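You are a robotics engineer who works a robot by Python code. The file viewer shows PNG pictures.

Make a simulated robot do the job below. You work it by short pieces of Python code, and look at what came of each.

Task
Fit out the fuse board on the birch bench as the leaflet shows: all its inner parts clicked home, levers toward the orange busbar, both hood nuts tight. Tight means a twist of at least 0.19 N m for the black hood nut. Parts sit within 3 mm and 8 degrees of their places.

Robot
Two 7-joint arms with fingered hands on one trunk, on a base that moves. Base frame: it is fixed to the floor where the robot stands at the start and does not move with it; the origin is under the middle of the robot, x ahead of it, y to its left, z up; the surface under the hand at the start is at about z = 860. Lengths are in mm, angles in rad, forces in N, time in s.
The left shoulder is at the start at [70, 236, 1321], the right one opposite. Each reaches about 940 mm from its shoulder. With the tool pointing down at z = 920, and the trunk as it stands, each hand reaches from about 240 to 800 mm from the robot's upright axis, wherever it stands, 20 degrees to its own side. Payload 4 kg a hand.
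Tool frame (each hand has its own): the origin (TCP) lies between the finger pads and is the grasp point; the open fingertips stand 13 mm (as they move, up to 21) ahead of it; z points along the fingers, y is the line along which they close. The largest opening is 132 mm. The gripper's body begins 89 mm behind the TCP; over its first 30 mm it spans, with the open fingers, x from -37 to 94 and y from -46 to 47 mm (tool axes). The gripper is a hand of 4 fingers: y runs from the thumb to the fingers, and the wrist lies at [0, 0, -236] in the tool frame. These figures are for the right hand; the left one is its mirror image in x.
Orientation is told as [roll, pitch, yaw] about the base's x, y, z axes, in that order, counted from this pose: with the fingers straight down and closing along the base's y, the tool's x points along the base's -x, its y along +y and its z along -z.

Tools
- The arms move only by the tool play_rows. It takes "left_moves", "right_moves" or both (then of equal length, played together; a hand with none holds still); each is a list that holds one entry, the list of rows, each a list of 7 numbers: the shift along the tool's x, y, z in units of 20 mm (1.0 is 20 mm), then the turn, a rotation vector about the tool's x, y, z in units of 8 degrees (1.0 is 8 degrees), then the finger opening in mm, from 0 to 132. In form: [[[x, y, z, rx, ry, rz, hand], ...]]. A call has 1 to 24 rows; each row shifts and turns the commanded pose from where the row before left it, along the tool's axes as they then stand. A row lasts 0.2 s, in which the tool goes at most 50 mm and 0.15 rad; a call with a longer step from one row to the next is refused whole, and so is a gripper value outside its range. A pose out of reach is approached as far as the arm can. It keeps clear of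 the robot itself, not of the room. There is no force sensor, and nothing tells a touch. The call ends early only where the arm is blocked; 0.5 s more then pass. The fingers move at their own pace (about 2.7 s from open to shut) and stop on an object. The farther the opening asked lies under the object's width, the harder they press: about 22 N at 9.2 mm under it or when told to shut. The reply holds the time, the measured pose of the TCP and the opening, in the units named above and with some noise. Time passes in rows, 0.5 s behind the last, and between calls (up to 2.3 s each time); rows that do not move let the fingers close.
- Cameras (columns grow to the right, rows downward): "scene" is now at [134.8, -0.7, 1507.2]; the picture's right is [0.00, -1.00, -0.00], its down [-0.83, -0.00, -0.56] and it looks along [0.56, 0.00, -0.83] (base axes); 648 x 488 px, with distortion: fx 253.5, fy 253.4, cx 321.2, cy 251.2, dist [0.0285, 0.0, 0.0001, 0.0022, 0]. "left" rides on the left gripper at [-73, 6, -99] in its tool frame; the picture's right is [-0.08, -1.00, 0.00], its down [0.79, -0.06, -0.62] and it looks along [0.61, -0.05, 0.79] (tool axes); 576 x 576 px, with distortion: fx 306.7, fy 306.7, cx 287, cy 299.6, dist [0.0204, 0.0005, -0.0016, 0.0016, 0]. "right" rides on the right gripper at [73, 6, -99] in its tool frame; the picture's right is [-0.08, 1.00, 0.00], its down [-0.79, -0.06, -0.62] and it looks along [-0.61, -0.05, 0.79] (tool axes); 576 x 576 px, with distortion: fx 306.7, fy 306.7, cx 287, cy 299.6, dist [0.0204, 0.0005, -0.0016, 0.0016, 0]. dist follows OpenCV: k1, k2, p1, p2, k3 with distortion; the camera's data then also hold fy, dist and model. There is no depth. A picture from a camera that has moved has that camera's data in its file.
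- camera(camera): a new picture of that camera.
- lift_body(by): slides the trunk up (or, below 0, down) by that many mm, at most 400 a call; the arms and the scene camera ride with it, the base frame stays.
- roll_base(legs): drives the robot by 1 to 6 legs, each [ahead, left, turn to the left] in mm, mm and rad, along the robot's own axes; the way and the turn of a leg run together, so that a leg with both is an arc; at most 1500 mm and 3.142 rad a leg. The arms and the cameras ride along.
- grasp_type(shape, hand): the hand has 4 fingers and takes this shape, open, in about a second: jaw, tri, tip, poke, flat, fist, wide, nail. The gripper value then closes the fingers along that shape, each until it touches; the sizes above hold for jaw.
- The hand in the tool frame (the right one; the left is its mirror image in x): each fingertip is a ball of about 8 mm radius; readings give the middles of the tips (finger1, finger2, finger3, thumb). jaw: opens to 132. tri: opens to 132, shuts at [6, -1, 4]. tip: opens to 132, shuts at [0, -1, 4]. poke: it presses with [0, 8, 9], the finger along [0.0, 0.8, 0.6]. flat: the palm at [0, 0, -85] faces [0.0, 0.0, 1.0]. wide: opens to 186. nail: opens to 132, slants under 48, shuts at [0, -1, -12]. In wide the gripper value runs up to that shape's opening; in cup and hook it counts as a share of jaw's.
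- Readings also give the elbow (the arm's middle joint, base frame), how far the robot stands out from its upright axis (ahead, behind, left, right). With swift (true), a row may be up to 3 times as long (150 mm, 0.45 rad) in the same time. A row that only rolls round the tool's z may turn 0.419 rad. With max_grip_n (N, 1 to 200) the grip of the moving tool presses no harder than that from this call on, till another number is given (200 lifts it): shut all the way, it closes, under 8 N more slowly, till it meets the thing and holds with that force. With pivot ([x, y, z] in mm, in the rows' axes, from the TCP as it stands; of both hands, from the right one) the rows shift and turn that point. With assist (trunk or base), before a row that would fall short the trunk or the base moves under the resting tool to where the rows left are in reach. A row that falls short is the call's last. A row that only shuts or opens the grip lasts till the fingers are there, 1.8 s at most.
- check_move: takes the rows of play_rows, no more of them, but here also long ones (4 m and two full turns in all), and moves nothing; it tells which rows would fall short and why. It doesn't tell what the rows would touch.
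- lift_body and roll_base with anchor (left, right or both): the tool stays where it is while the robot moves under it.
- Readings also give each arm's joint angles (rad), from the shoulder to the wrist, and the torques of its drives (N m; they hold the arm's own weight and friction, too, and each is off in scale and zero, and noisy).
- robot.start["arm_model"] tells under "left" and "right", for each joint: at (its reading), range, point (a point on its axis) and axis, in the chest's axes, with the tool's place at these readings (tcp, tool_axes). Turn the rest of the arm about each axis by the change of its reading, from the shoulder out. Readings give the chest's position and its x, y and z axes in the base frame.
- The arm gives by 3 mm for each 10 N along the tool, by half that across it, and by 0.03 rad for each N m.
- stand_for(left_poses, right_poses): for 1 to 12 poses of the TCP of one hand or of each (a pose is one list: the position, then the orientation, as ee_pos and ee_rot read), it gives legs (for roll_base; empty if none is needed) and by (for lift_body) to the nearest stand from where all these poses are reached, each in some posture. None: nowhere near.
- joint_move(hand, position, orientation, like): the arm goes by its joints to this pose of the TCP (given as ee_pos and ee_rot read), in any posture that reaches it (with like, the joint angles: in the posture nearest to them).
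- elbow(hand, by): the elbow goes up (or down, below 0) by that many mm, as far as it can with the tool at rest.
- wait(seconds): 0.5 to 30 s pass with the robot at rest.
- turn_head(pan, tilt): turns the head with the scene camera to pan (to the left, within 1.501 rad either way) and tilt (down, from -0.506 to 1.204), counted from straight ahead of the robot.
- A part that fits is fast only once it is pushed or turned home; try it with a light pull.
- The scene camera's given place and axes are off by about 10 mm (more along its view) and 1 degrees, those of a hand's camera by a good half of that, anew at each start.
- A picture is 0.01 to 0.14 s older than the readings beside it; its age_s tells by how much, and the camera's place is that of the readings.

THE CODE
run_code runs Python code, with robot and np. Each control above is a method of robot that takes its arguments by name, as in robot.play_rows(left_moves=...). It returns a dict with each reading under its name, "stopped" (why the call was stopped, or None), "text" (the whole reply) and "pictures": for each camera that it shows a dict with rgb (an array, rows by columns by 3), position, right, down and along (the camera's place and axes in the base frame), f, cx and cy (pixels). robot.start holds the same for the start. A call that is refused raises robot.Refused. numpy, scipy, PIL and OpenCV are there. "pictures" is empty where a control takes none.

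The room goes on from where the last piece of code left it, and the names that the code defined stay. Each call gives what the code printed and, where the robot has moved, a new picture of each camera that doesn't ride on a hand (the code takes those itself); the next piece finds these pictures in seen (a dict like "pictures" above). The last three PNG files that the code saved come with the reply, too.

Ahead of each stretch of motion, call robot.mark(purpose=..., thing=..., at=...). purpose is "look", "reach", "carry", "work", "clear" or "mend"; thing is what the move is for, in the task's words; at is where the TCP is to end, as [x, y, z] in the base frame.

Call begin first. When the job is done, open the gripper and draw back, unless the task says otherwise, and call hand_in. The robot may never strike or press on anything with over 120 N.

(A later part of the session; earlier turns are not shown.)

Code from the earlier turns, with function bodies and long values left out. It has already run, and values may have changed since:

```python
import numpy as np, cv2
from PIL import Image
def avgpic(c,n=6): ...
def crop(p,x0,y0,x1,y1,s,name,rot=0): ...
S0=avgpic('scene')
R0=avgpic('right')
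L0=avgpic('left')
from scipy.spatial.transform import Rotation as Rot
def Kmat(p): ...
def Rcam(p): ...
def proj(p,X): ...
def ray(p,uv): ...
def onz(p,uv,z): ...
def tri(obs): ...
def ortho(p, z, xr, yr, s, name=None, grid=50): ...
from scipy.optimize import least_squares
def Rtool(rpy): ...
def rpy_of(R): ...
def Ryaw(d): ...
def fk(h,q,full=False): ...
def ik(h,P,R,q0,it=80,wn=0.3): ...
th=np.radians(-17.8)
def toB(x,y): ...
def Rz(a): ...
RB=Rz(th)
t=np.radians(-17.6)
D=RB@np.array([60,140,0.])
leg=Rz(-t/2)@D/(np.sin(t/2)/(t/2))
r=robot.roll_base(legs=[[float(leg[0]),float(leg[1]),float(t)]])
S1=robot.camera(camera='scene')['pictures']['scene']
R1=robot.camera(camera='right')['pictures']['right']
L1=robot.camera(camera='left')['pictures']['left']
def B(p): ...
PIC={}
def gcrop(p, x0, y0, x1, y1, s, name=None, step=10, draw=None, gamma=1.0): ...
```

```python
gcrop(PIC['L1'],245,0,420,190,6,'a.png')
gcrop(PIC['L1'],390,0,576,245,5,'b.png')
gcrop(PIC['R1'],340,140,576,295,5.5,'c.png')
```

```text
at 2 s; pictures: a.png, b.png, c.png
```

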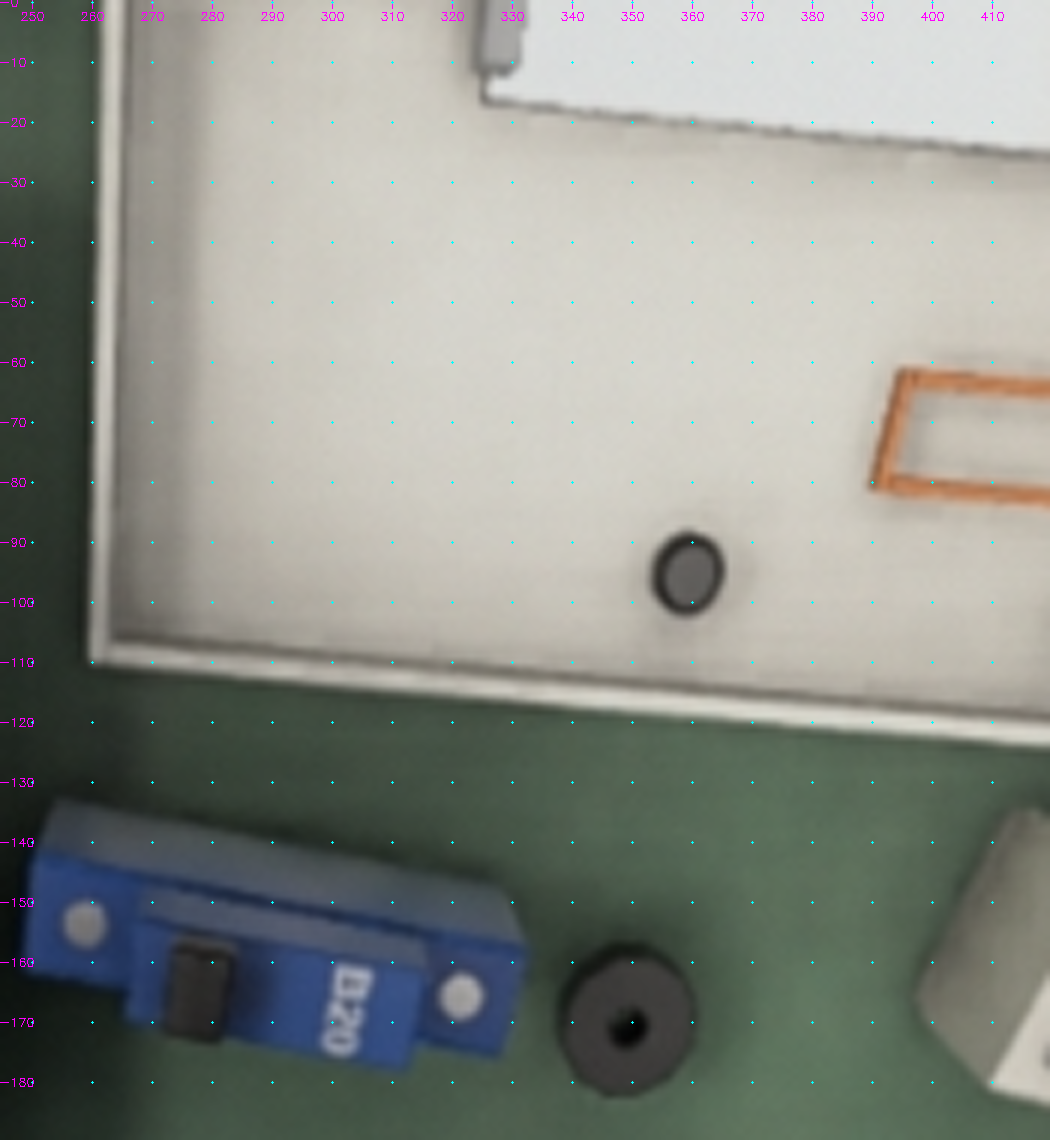

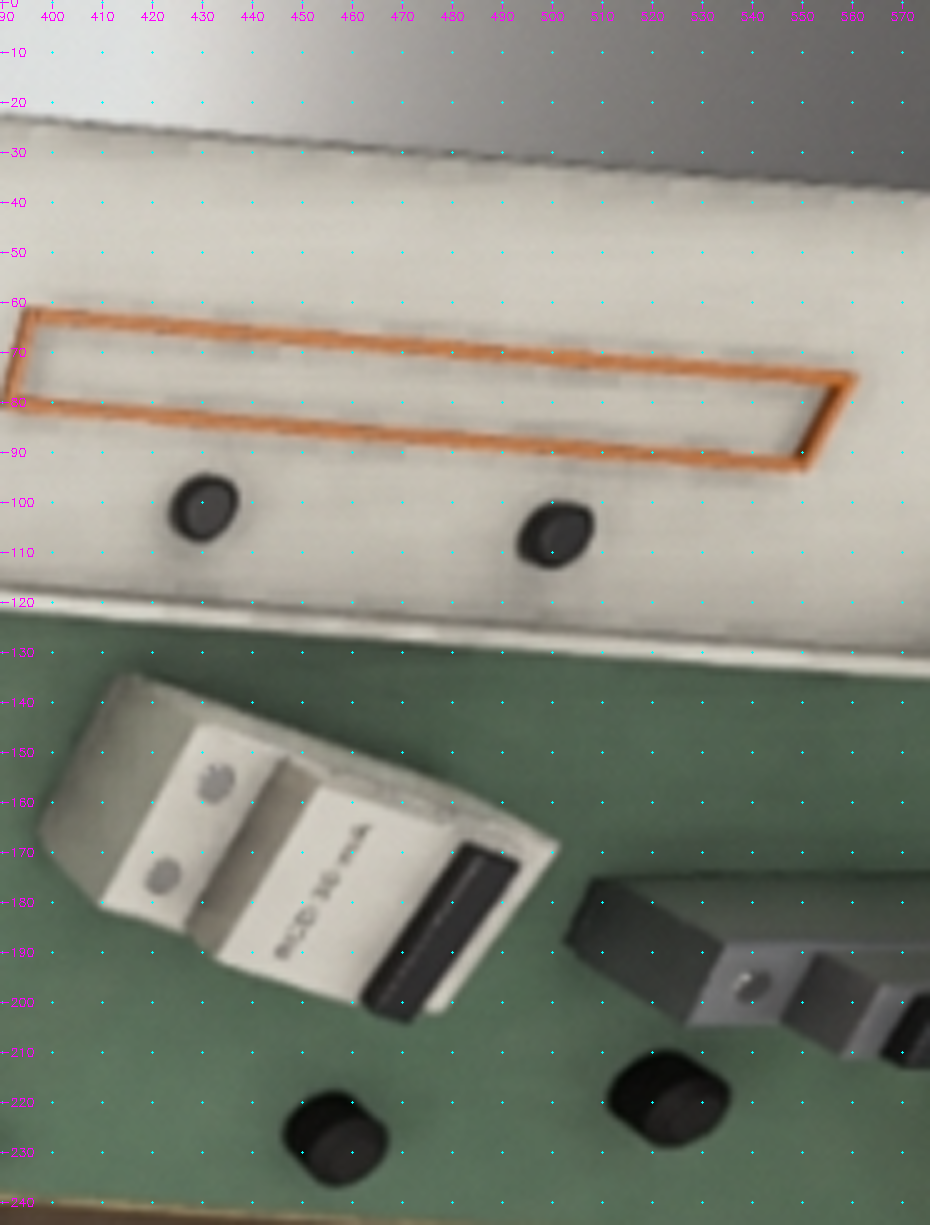

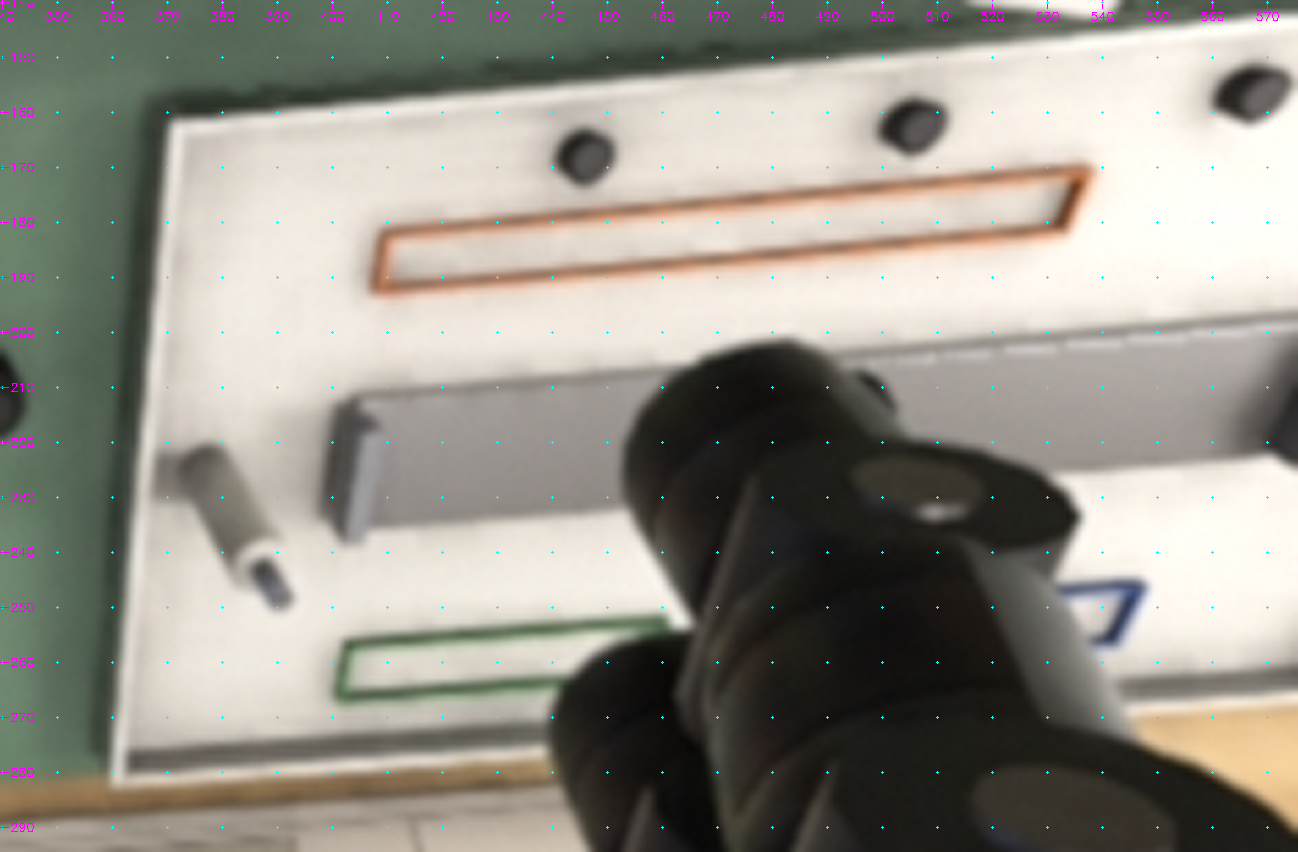

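```python
gcrop(PIC['R1'],190,20,360,170,7,'a.png',gamma=0.8)
gcrop(PIC['R1'],245,155,360,315,7,'b.png',gamma=0.8)
gcrop(PIC['R1'],335,10,576,155,5.5,'c.png',gamma=0.8)
```

```text
at 2 s; pictures: a.png, b.png, c.png
```

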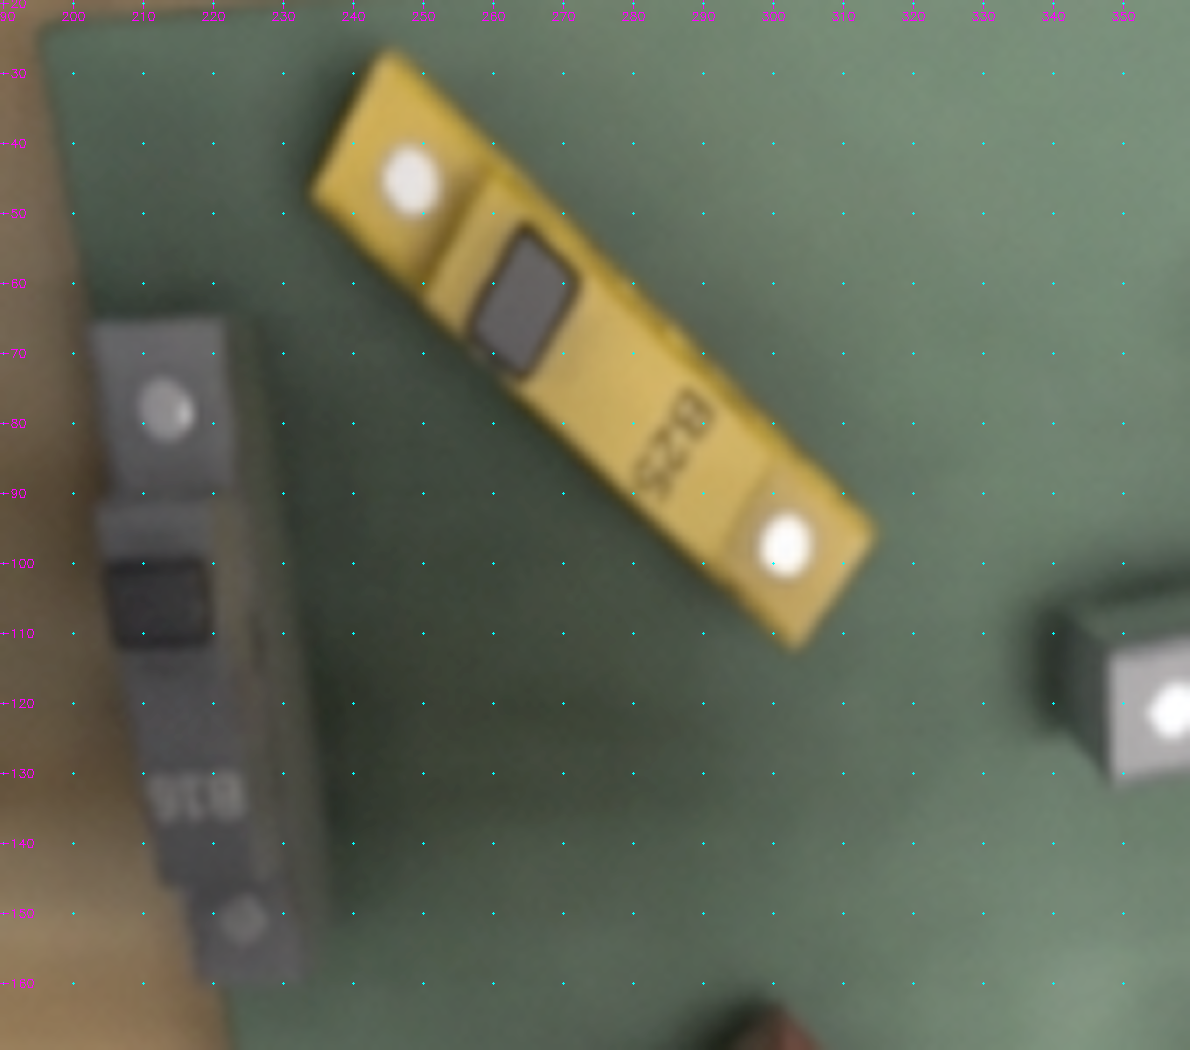

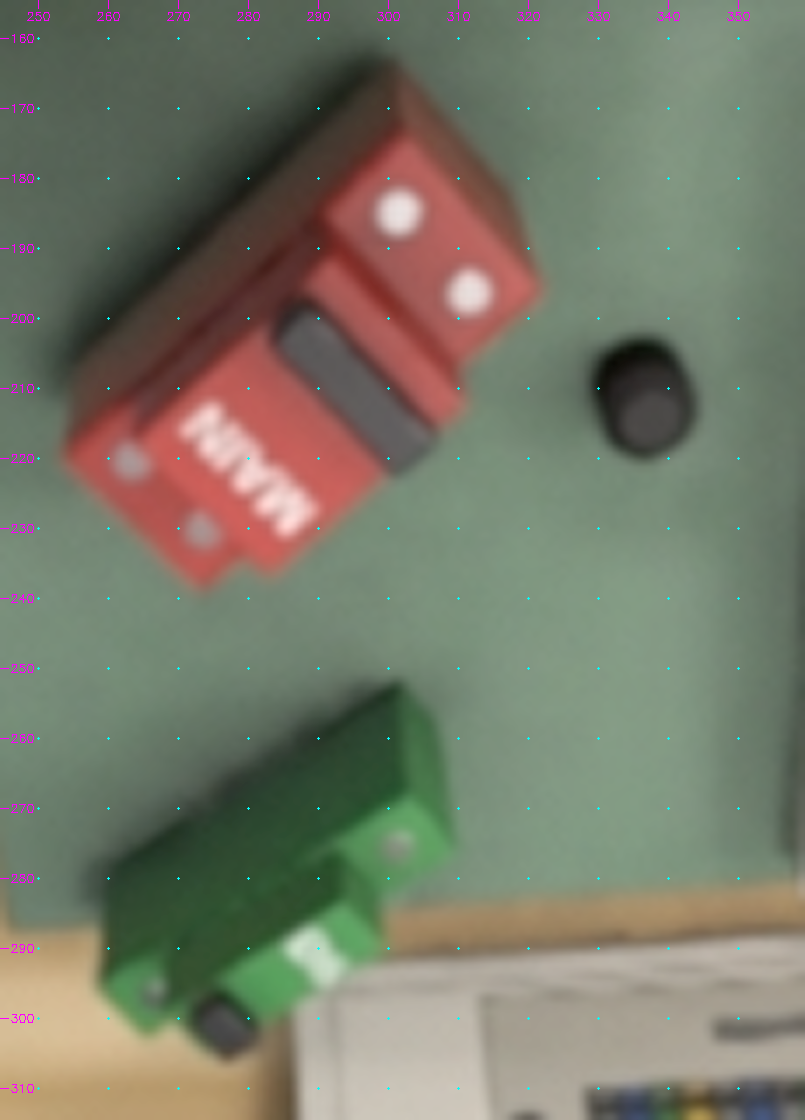

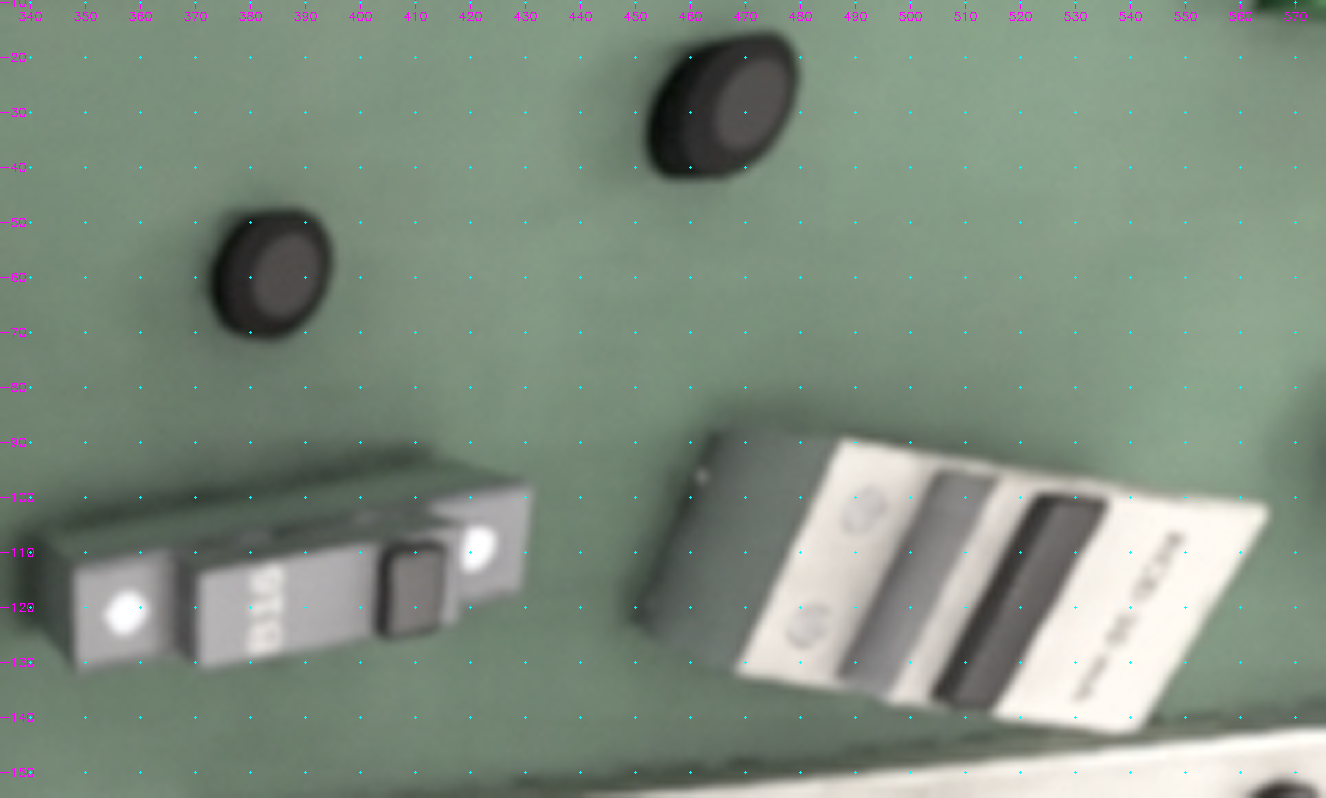

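```python
gcrop(PIC['S1'],265,215,405,330,9,'a.png')
gcrop(PIC['S1'],110,212,290,335,7.5,'b.png')
gcrop(PIC['S1'],370,205,490,330,9,'c.png')
```

```text
at 2 s; pictures: a.png, b.png, c.png
```

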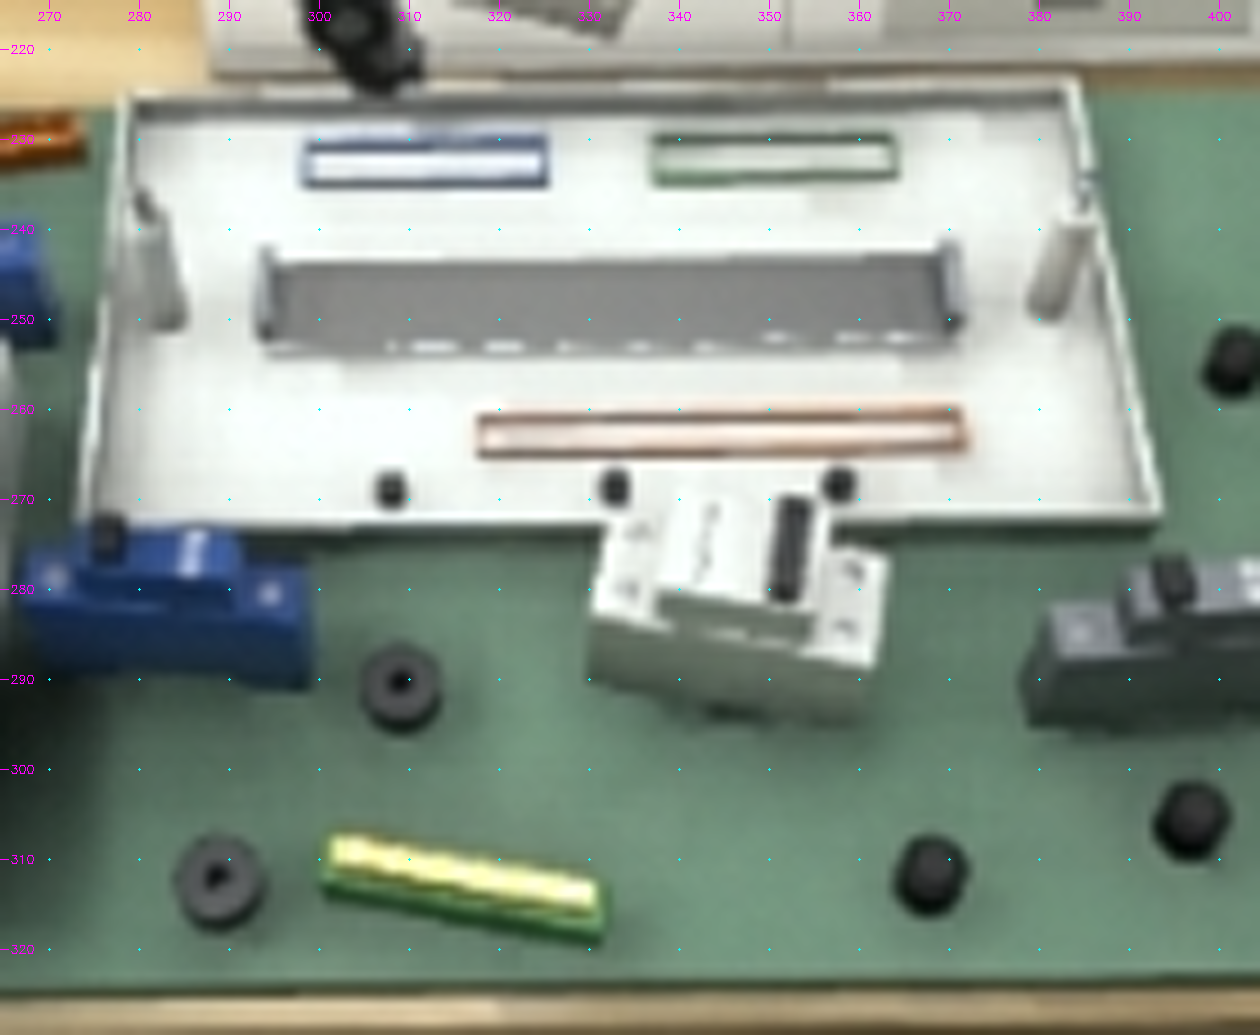

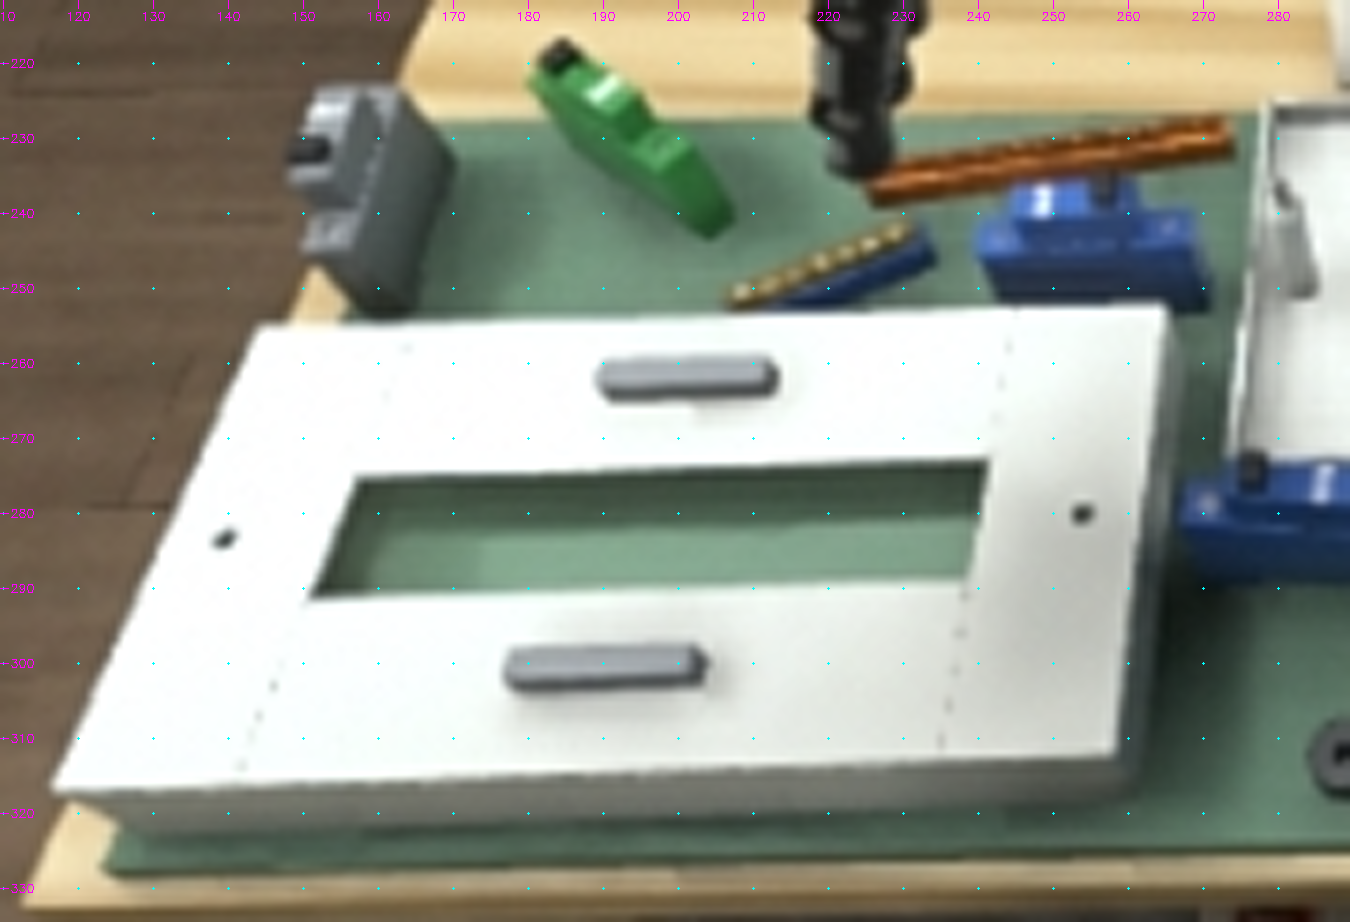

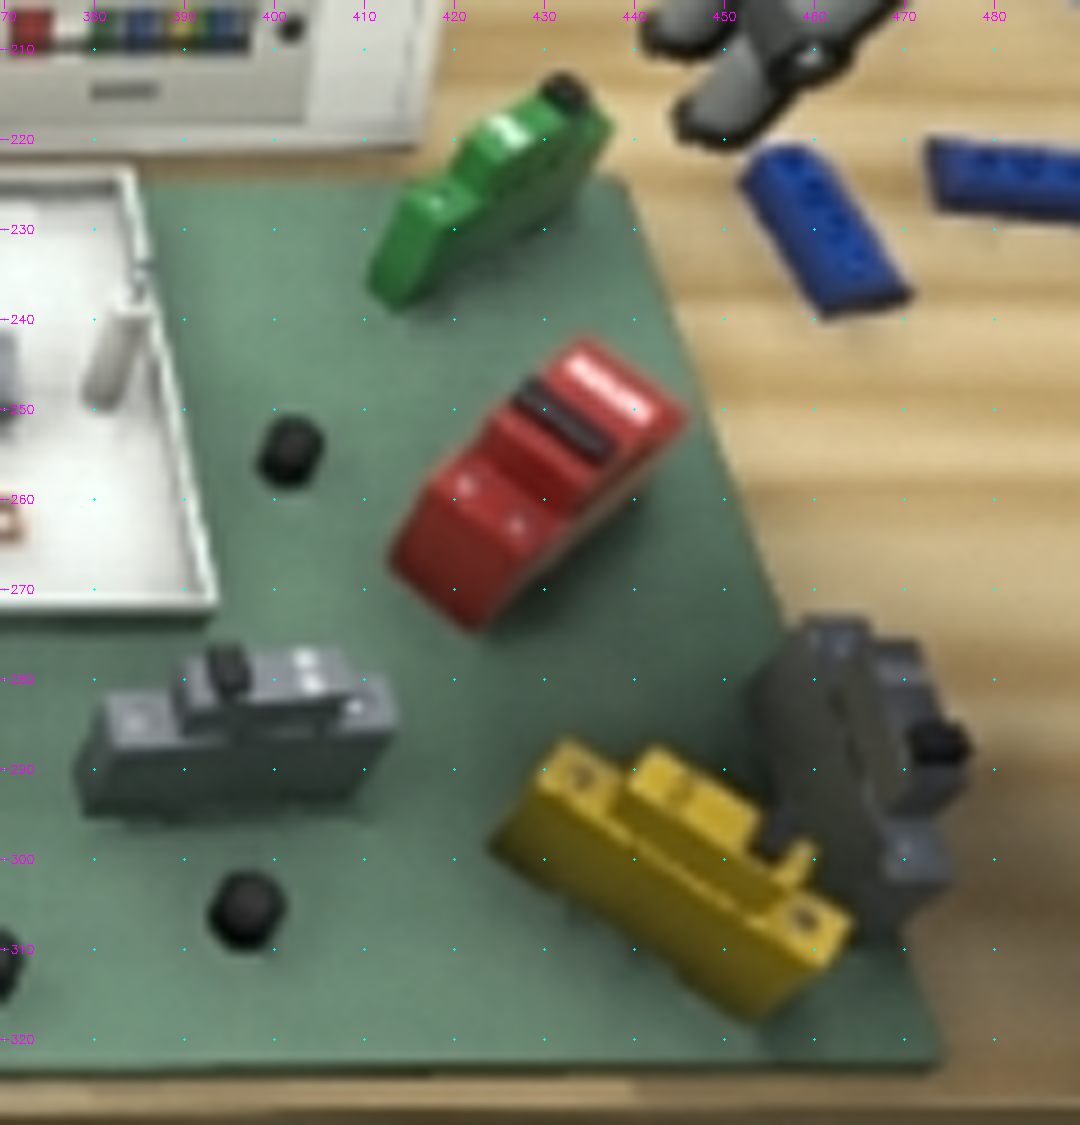

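```python
gcrop(PIC['R0'],195,0,400,170,6,'a.png',gamma=0.8)
gcrop(PIC['R0'],205,155,460,310,5,'b.png',gamma=0.8)
gcrop(PIC['L1'],0,0,400,245,3.3,'c.png',step=20)
```

```text
at 2 s; pictures: a.png, b.png, c.png
```

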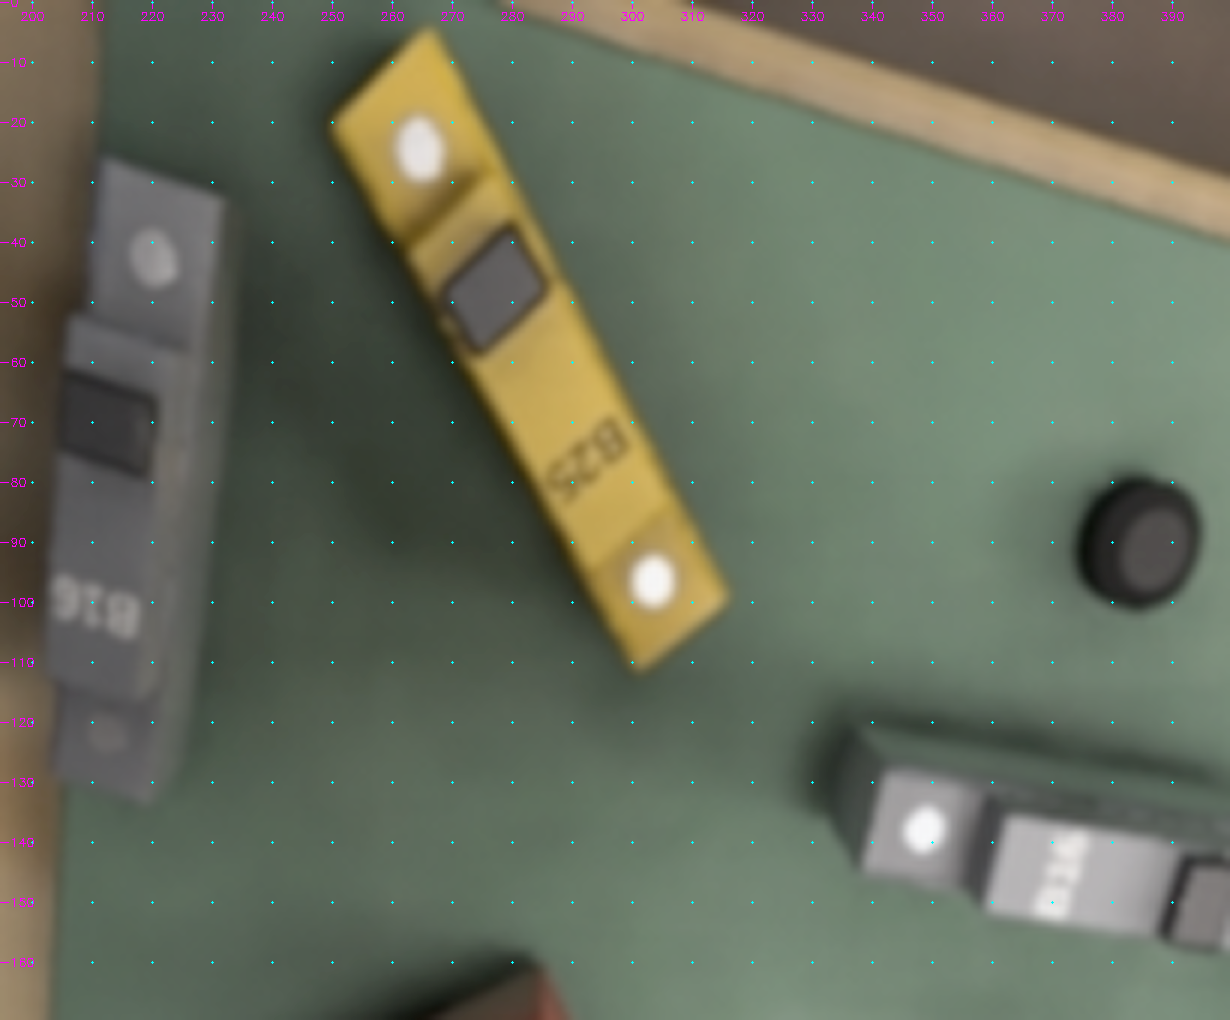

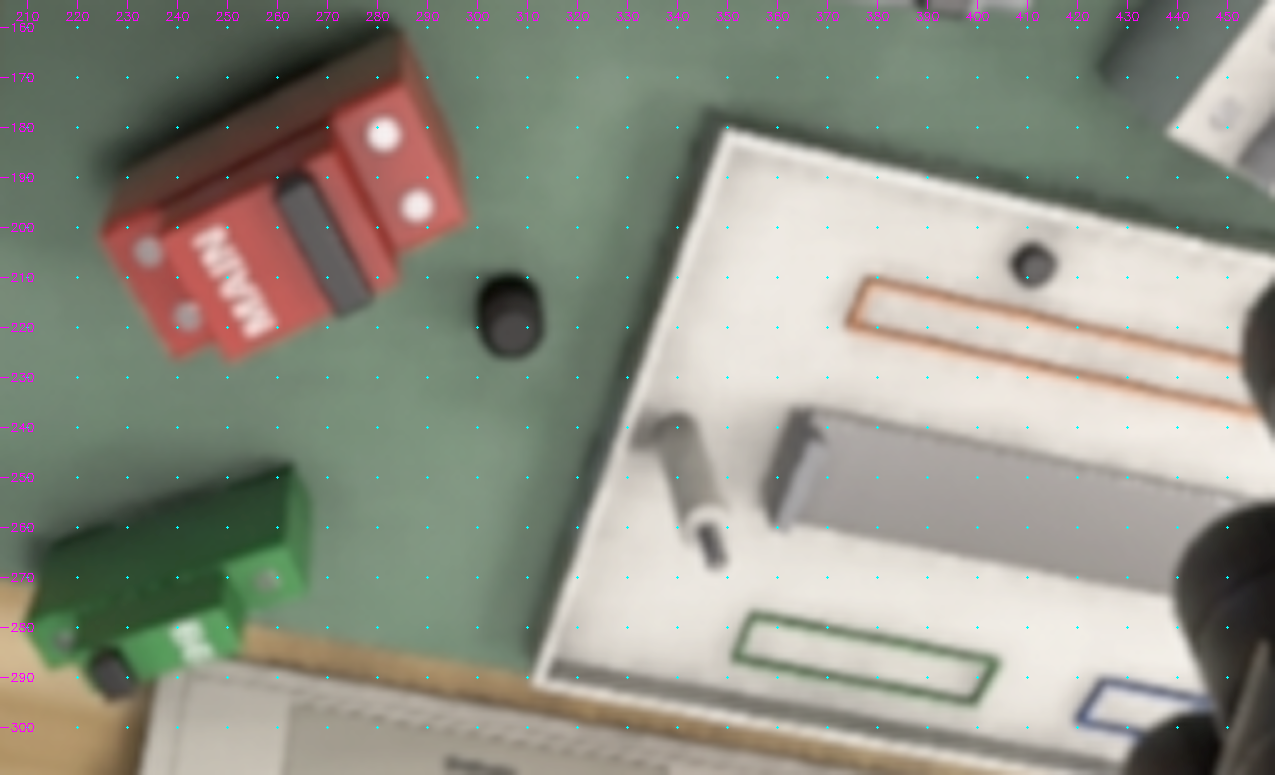

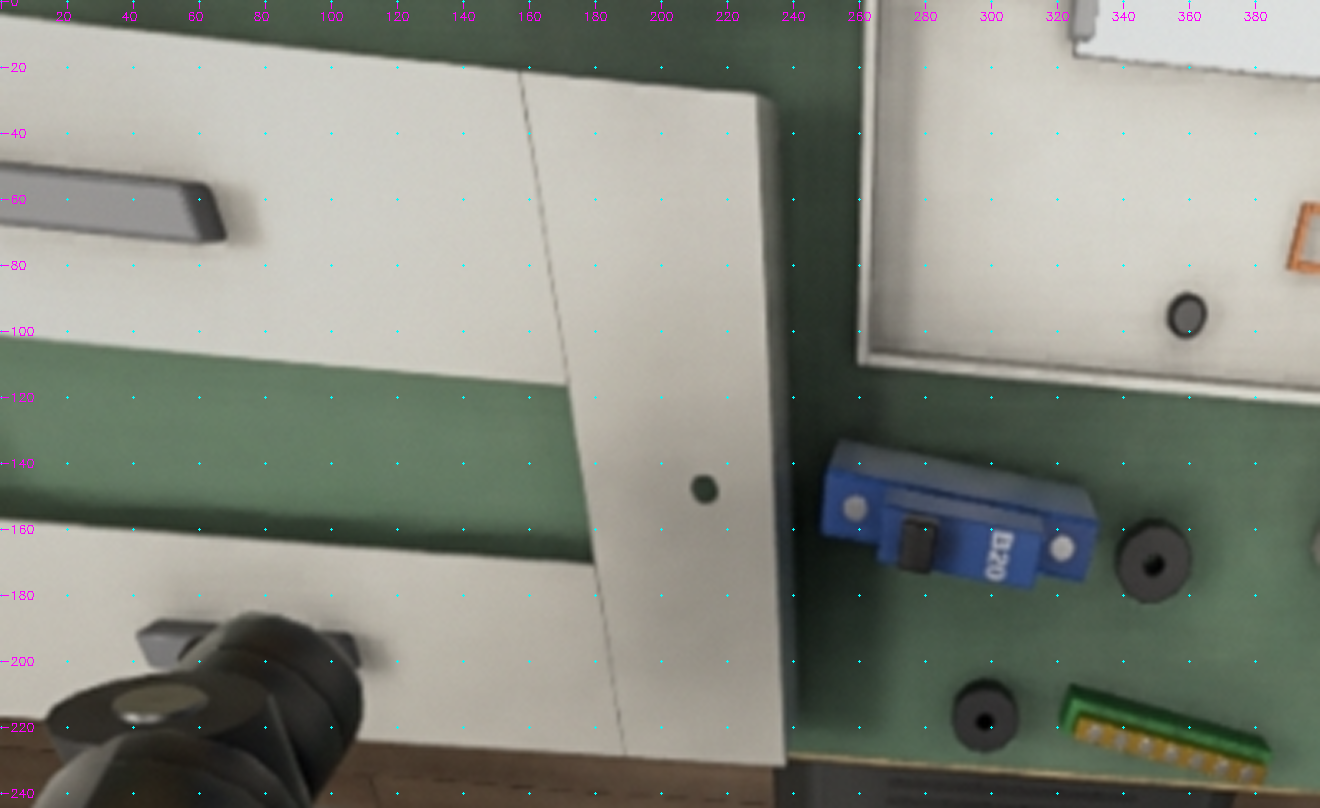

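```python
OBS={
'L1':dict(peg0=(359.5,95.3),peg1=(431,101.2),peg2=(502.5,106.5),oFL=(394.5,61),oNL=(390.3,81.3),oFR=(561,74.5),oNR=(551,94),rNL=(259.3,110),b1l=(258.8,153.7),b1o=(321.5,165.8),nutA=(349.5,170.8),nutB=(298,218.5),rcdoF=(432.7,156.3),rcdoN=(422,174.8),g1l=(540,196.5),cap1=(459,230),cap2=(527,222),hR=(213,147.7),hFR=(229,27.5),hNR=(237.5,231.5),wFR=(171.5,116.5),wNR=(179.5,170.5)),
'R1':dict(peg2=(446.3,168.5),peg1=(506.5,163),peg0=(568.3,156.8),oNR=(408.5,181.2),oFR=(407,193.5),oNL=(538,169.8),oFL=(534,181.8),rNR=(370.3,161),rFR=(359.8,282.5),gNR=(402,256),gFR=(400,267.3),bNL=(548,245.3),bFL=(543,257),stR=(390.5,248.5),yl=(248.3,45.5),yo=(301.8,97.5),g2l=(213.3,78.2),g2o=(224.3,151),g1l=(421,109.3),g1o=(357.3,121),rcdlN=(491.5,102),rcdlF=(481.5,123.5),ml1=(301.5,185),ml2=(311.5,196.3),mo1=(263,220.5),mo2=(273.3,230.5),gro=(301.5,275.5),grl=(266.5,296),cap1=(471,28.5),cap2=(386,59.3),cap3=(337.3,214.3)),
'R0':dict(yl=(264.7,24.6),yo=(303.5,96.5),g2l=(220.2,42.7),g2o=(212.7,121.7),g1o=(348.7,138),cap2=(387.2,91.2),cap3=(307,220.7),ml1=(281.3,181.5),ml2=(288,195.7),mo1=(234.2,204.8),mo2=(242.2,218),gro=(258,270.5),grl=(217.5,282),peg2=(411.3,207.8),rNR=(349,179.5),rFR=(311,291.7),oNR=(378,209.5),oFR=(373.5,220),gNR=(354.8,276.8),gFR=(350.7,287),gNL=(404.5,286),gFL=(400.3,295.7),bNR=(424.5,290),bFR=(419.5,299.5),stR=(347.7,266.5),rcdlF=(449.5,177.5)),
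'S1':dict(peg0=(308,268.5),peg1=(333,268),peg2=(358,267.7),oFL=(317.5,260),oNL=(317.3,265.3),oFR=(371.5,259.3),oNR=(372.5,264.3),rFR=(384,223),rNR=(393.7,272.3),b1l=(270.6,278.7),b1o=(294.6,280.4),nutA=(309,290.3),nutB=(288.7,311.8),rcdoF=(335.5,273.5),rcdoN=(334.3,280),rcdlF=(359.3,278),rcdlN=(358.5,284.3),g1l=(384.5,284.8),g1o=(409,283),hR=(253.8,280),hFR=(265,252.3),hNR=(258.5,312),wFR=(241.5,272.7),wNR=(238.7,288.5),yo=(434.3,290.8),yl=(459,306.6),ml2=(421.3,258.3),ml1=(426.8,262.8),gro=(417.8,227),g2l=(470,299.3),stR=(385,233.8),bFL=(298.3,229.8),bNL=(298,235.3),bFR=(325.5,229.5),bNR=(325.5,235.2),gFL=(336.7,229.2),gNL=(336.8,235),gFR=(364,229),gNR=(364.5,234.5)),
'L0':dict(b1o=(373.3,30.5),nutA=(391.3,68.3),nutB=(313.7,115),rcdoF=(495.2,67.2),rcdoN=(475.2,89.8),cap1=(471.5,189.5),cap2=(534.5,200),peg1=(506.5,5.3),peg2=(568.5,46),g1l=(571,163.5),hNR=(240.3,97))}
def corr(p,m,n=None):
    q=dict(p); R=Rcam(p); pos=p['position']+R@m[:3]; R=R@Rot.from_rotvec(m[3:6]/1000).as_matrix()
    if n is not None:
        pos=pos+n[:3]; R=Rot.from_rotvec(n[3:6]/1000).as_matrix()@R
    q['position']=pos; q['right'],q['down'],q['along']=R.T; return q
names=sorted({k for o in OBS.values() for k in o if sum(k in oo for oo in OBS.values())>1})
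X0=np.array([tri([(PIC[n],o[k]) for n,o in OBS.items() if k in o])[0] for k in names])
cams=['scene','left','right']; pn=list(OBS)
def unpack(x): return x[:18].reshape(3,6),x[18:18+6*len(pn)].reshape(-1,6),x[18+6*len(pn):].reshape(-1,3)
def res(x):
    m,n,X=unpack(x); out=[(m[0]/np.array([7,7,10,12,12,12])),(m[1]/np.array([4,4,5,7,7,7])),(m[2]/np.array([4,4,5,7,7,7])),(n/np.array([.8,.8,.8,2,2,2])).ravel()]
    for i,k in enumerate(pn):
        p=corr(PIC[k],m[cams.index(PIC[k]['cam'])],n[i]); ks=[a for a in OBS[k] if a in names]
        out.append(((proj(p,X[[names.index(a) for a in ks]])-np.array([OBS[k][a] for a in ks]))/0.35).ravel())
    return np.concatenate(out)
s=least_squares(res,np.r_[np.zeros(18+6*len(pn)),X0.ravel()],loss='soft_l1',f_scale=2)
m,n,X=unpack(s.x); print(m);print(n); print(np.sqrt(np.mean(s.fun[48:]**2))*0.35)
PT=dict(zip(names,X))
for k in names: print(k,PT[k])
```

```text
[[ -1.44 -12.73  21.48   1.13   3.32   9.4 ]
 [ -2.39  -0.64   2.69  -2.44  -0.01  -2.82]
 [ -1.59  -0.73  -5.3   -1.9    7.05   1.  ]]
[[-0.28 -0.35 -0.08  0.53 -1.05 -1.8 ]
 [ 0.31  0.27 -0.15  0.82 -0.52 -0.21]
 [-0.3  -0.45  0.23 -0.45  0.21  0.46]
 [ 0.15  0.02 -0.01  0.06 -0.03 -0.25]
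 [ 0.11  0.51  0.02 -0.77  1.08  2.04]]
0.19129297744848642
b1l [529.95 276.12 909.88]
b1o [524.58 213.39 911.01]
bFL [723.49 217.46 871.36]
bFR [725.13 131.52 870.23]
bNL [705.09 217.84 868.89]
bNR [706.92 131.91 866.78]
cap1 [455.22  28.54 878.14]
cap2 [471.97 -48.22 877.43]
cap3 [630.23 -91.12 878.88]
g1l [512.7  -17.15 912.36]
g1o [518.35 -79.17 910.08]
g2l [ 473.78 -219.48  908.44]
g2o [ 534.95 -219.14  919.62]
gFL [724.46  96.1  871.4 ]
gFR [726.45   9.93 870.62]
gNL [707.14  96.43 866.64]
gNR [707.42  10.14 868.65]
grl [ 739.6  -196.93  906.52]
gro [ 707.12 -143.07  905.37]
hFR [618.57 303.39 901.07]
hNR [442.61 298.22 903.49]
hR [529.69 321.6  903.16]
ml1 [ 578.55 -138.64  909.6 ]
ml2 [ 592.6  -127.21  909.66]
mo1 [ 614.84 -187.32  918.5 ]
mo2 [ 626.68 -175.61  923.18]
nutA [513.   177.36 875.85]
nutB [452.94 227.94 876.41]
oFL [609.54 156.34 872.01]
oFR [611.07  -0.54 871.96]
oNL [594.72 155.39 871.  ]
oNR [596.03  -1.17 871.69]
peg0 [581.75 182.41 873.6 ]
peg1 [582.81 112.04 874.26]
peg2 [583.3   40.82 874.34]
rFR [742.51 -52.61 881.7 ]
rNR [565.72 -54.97 880.45]
rcdlF [530.05  46.47 912.76]
rcdlN [512.01  50.04 912.98]
rcdoF [542.33 108.26 912.92]
rcdoN [524.69 111.69 912.03]
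stR [654.92 -32.68 936.04]
wFR [552.37 358.59 901.86]
wNR [505.17 357.04 903.62]
yl [ 452.75 -182.15  916.  ]
yo [ 494.06 -135.75  914.23]
at 2 s; pictures: none, as the robot has not moved
```

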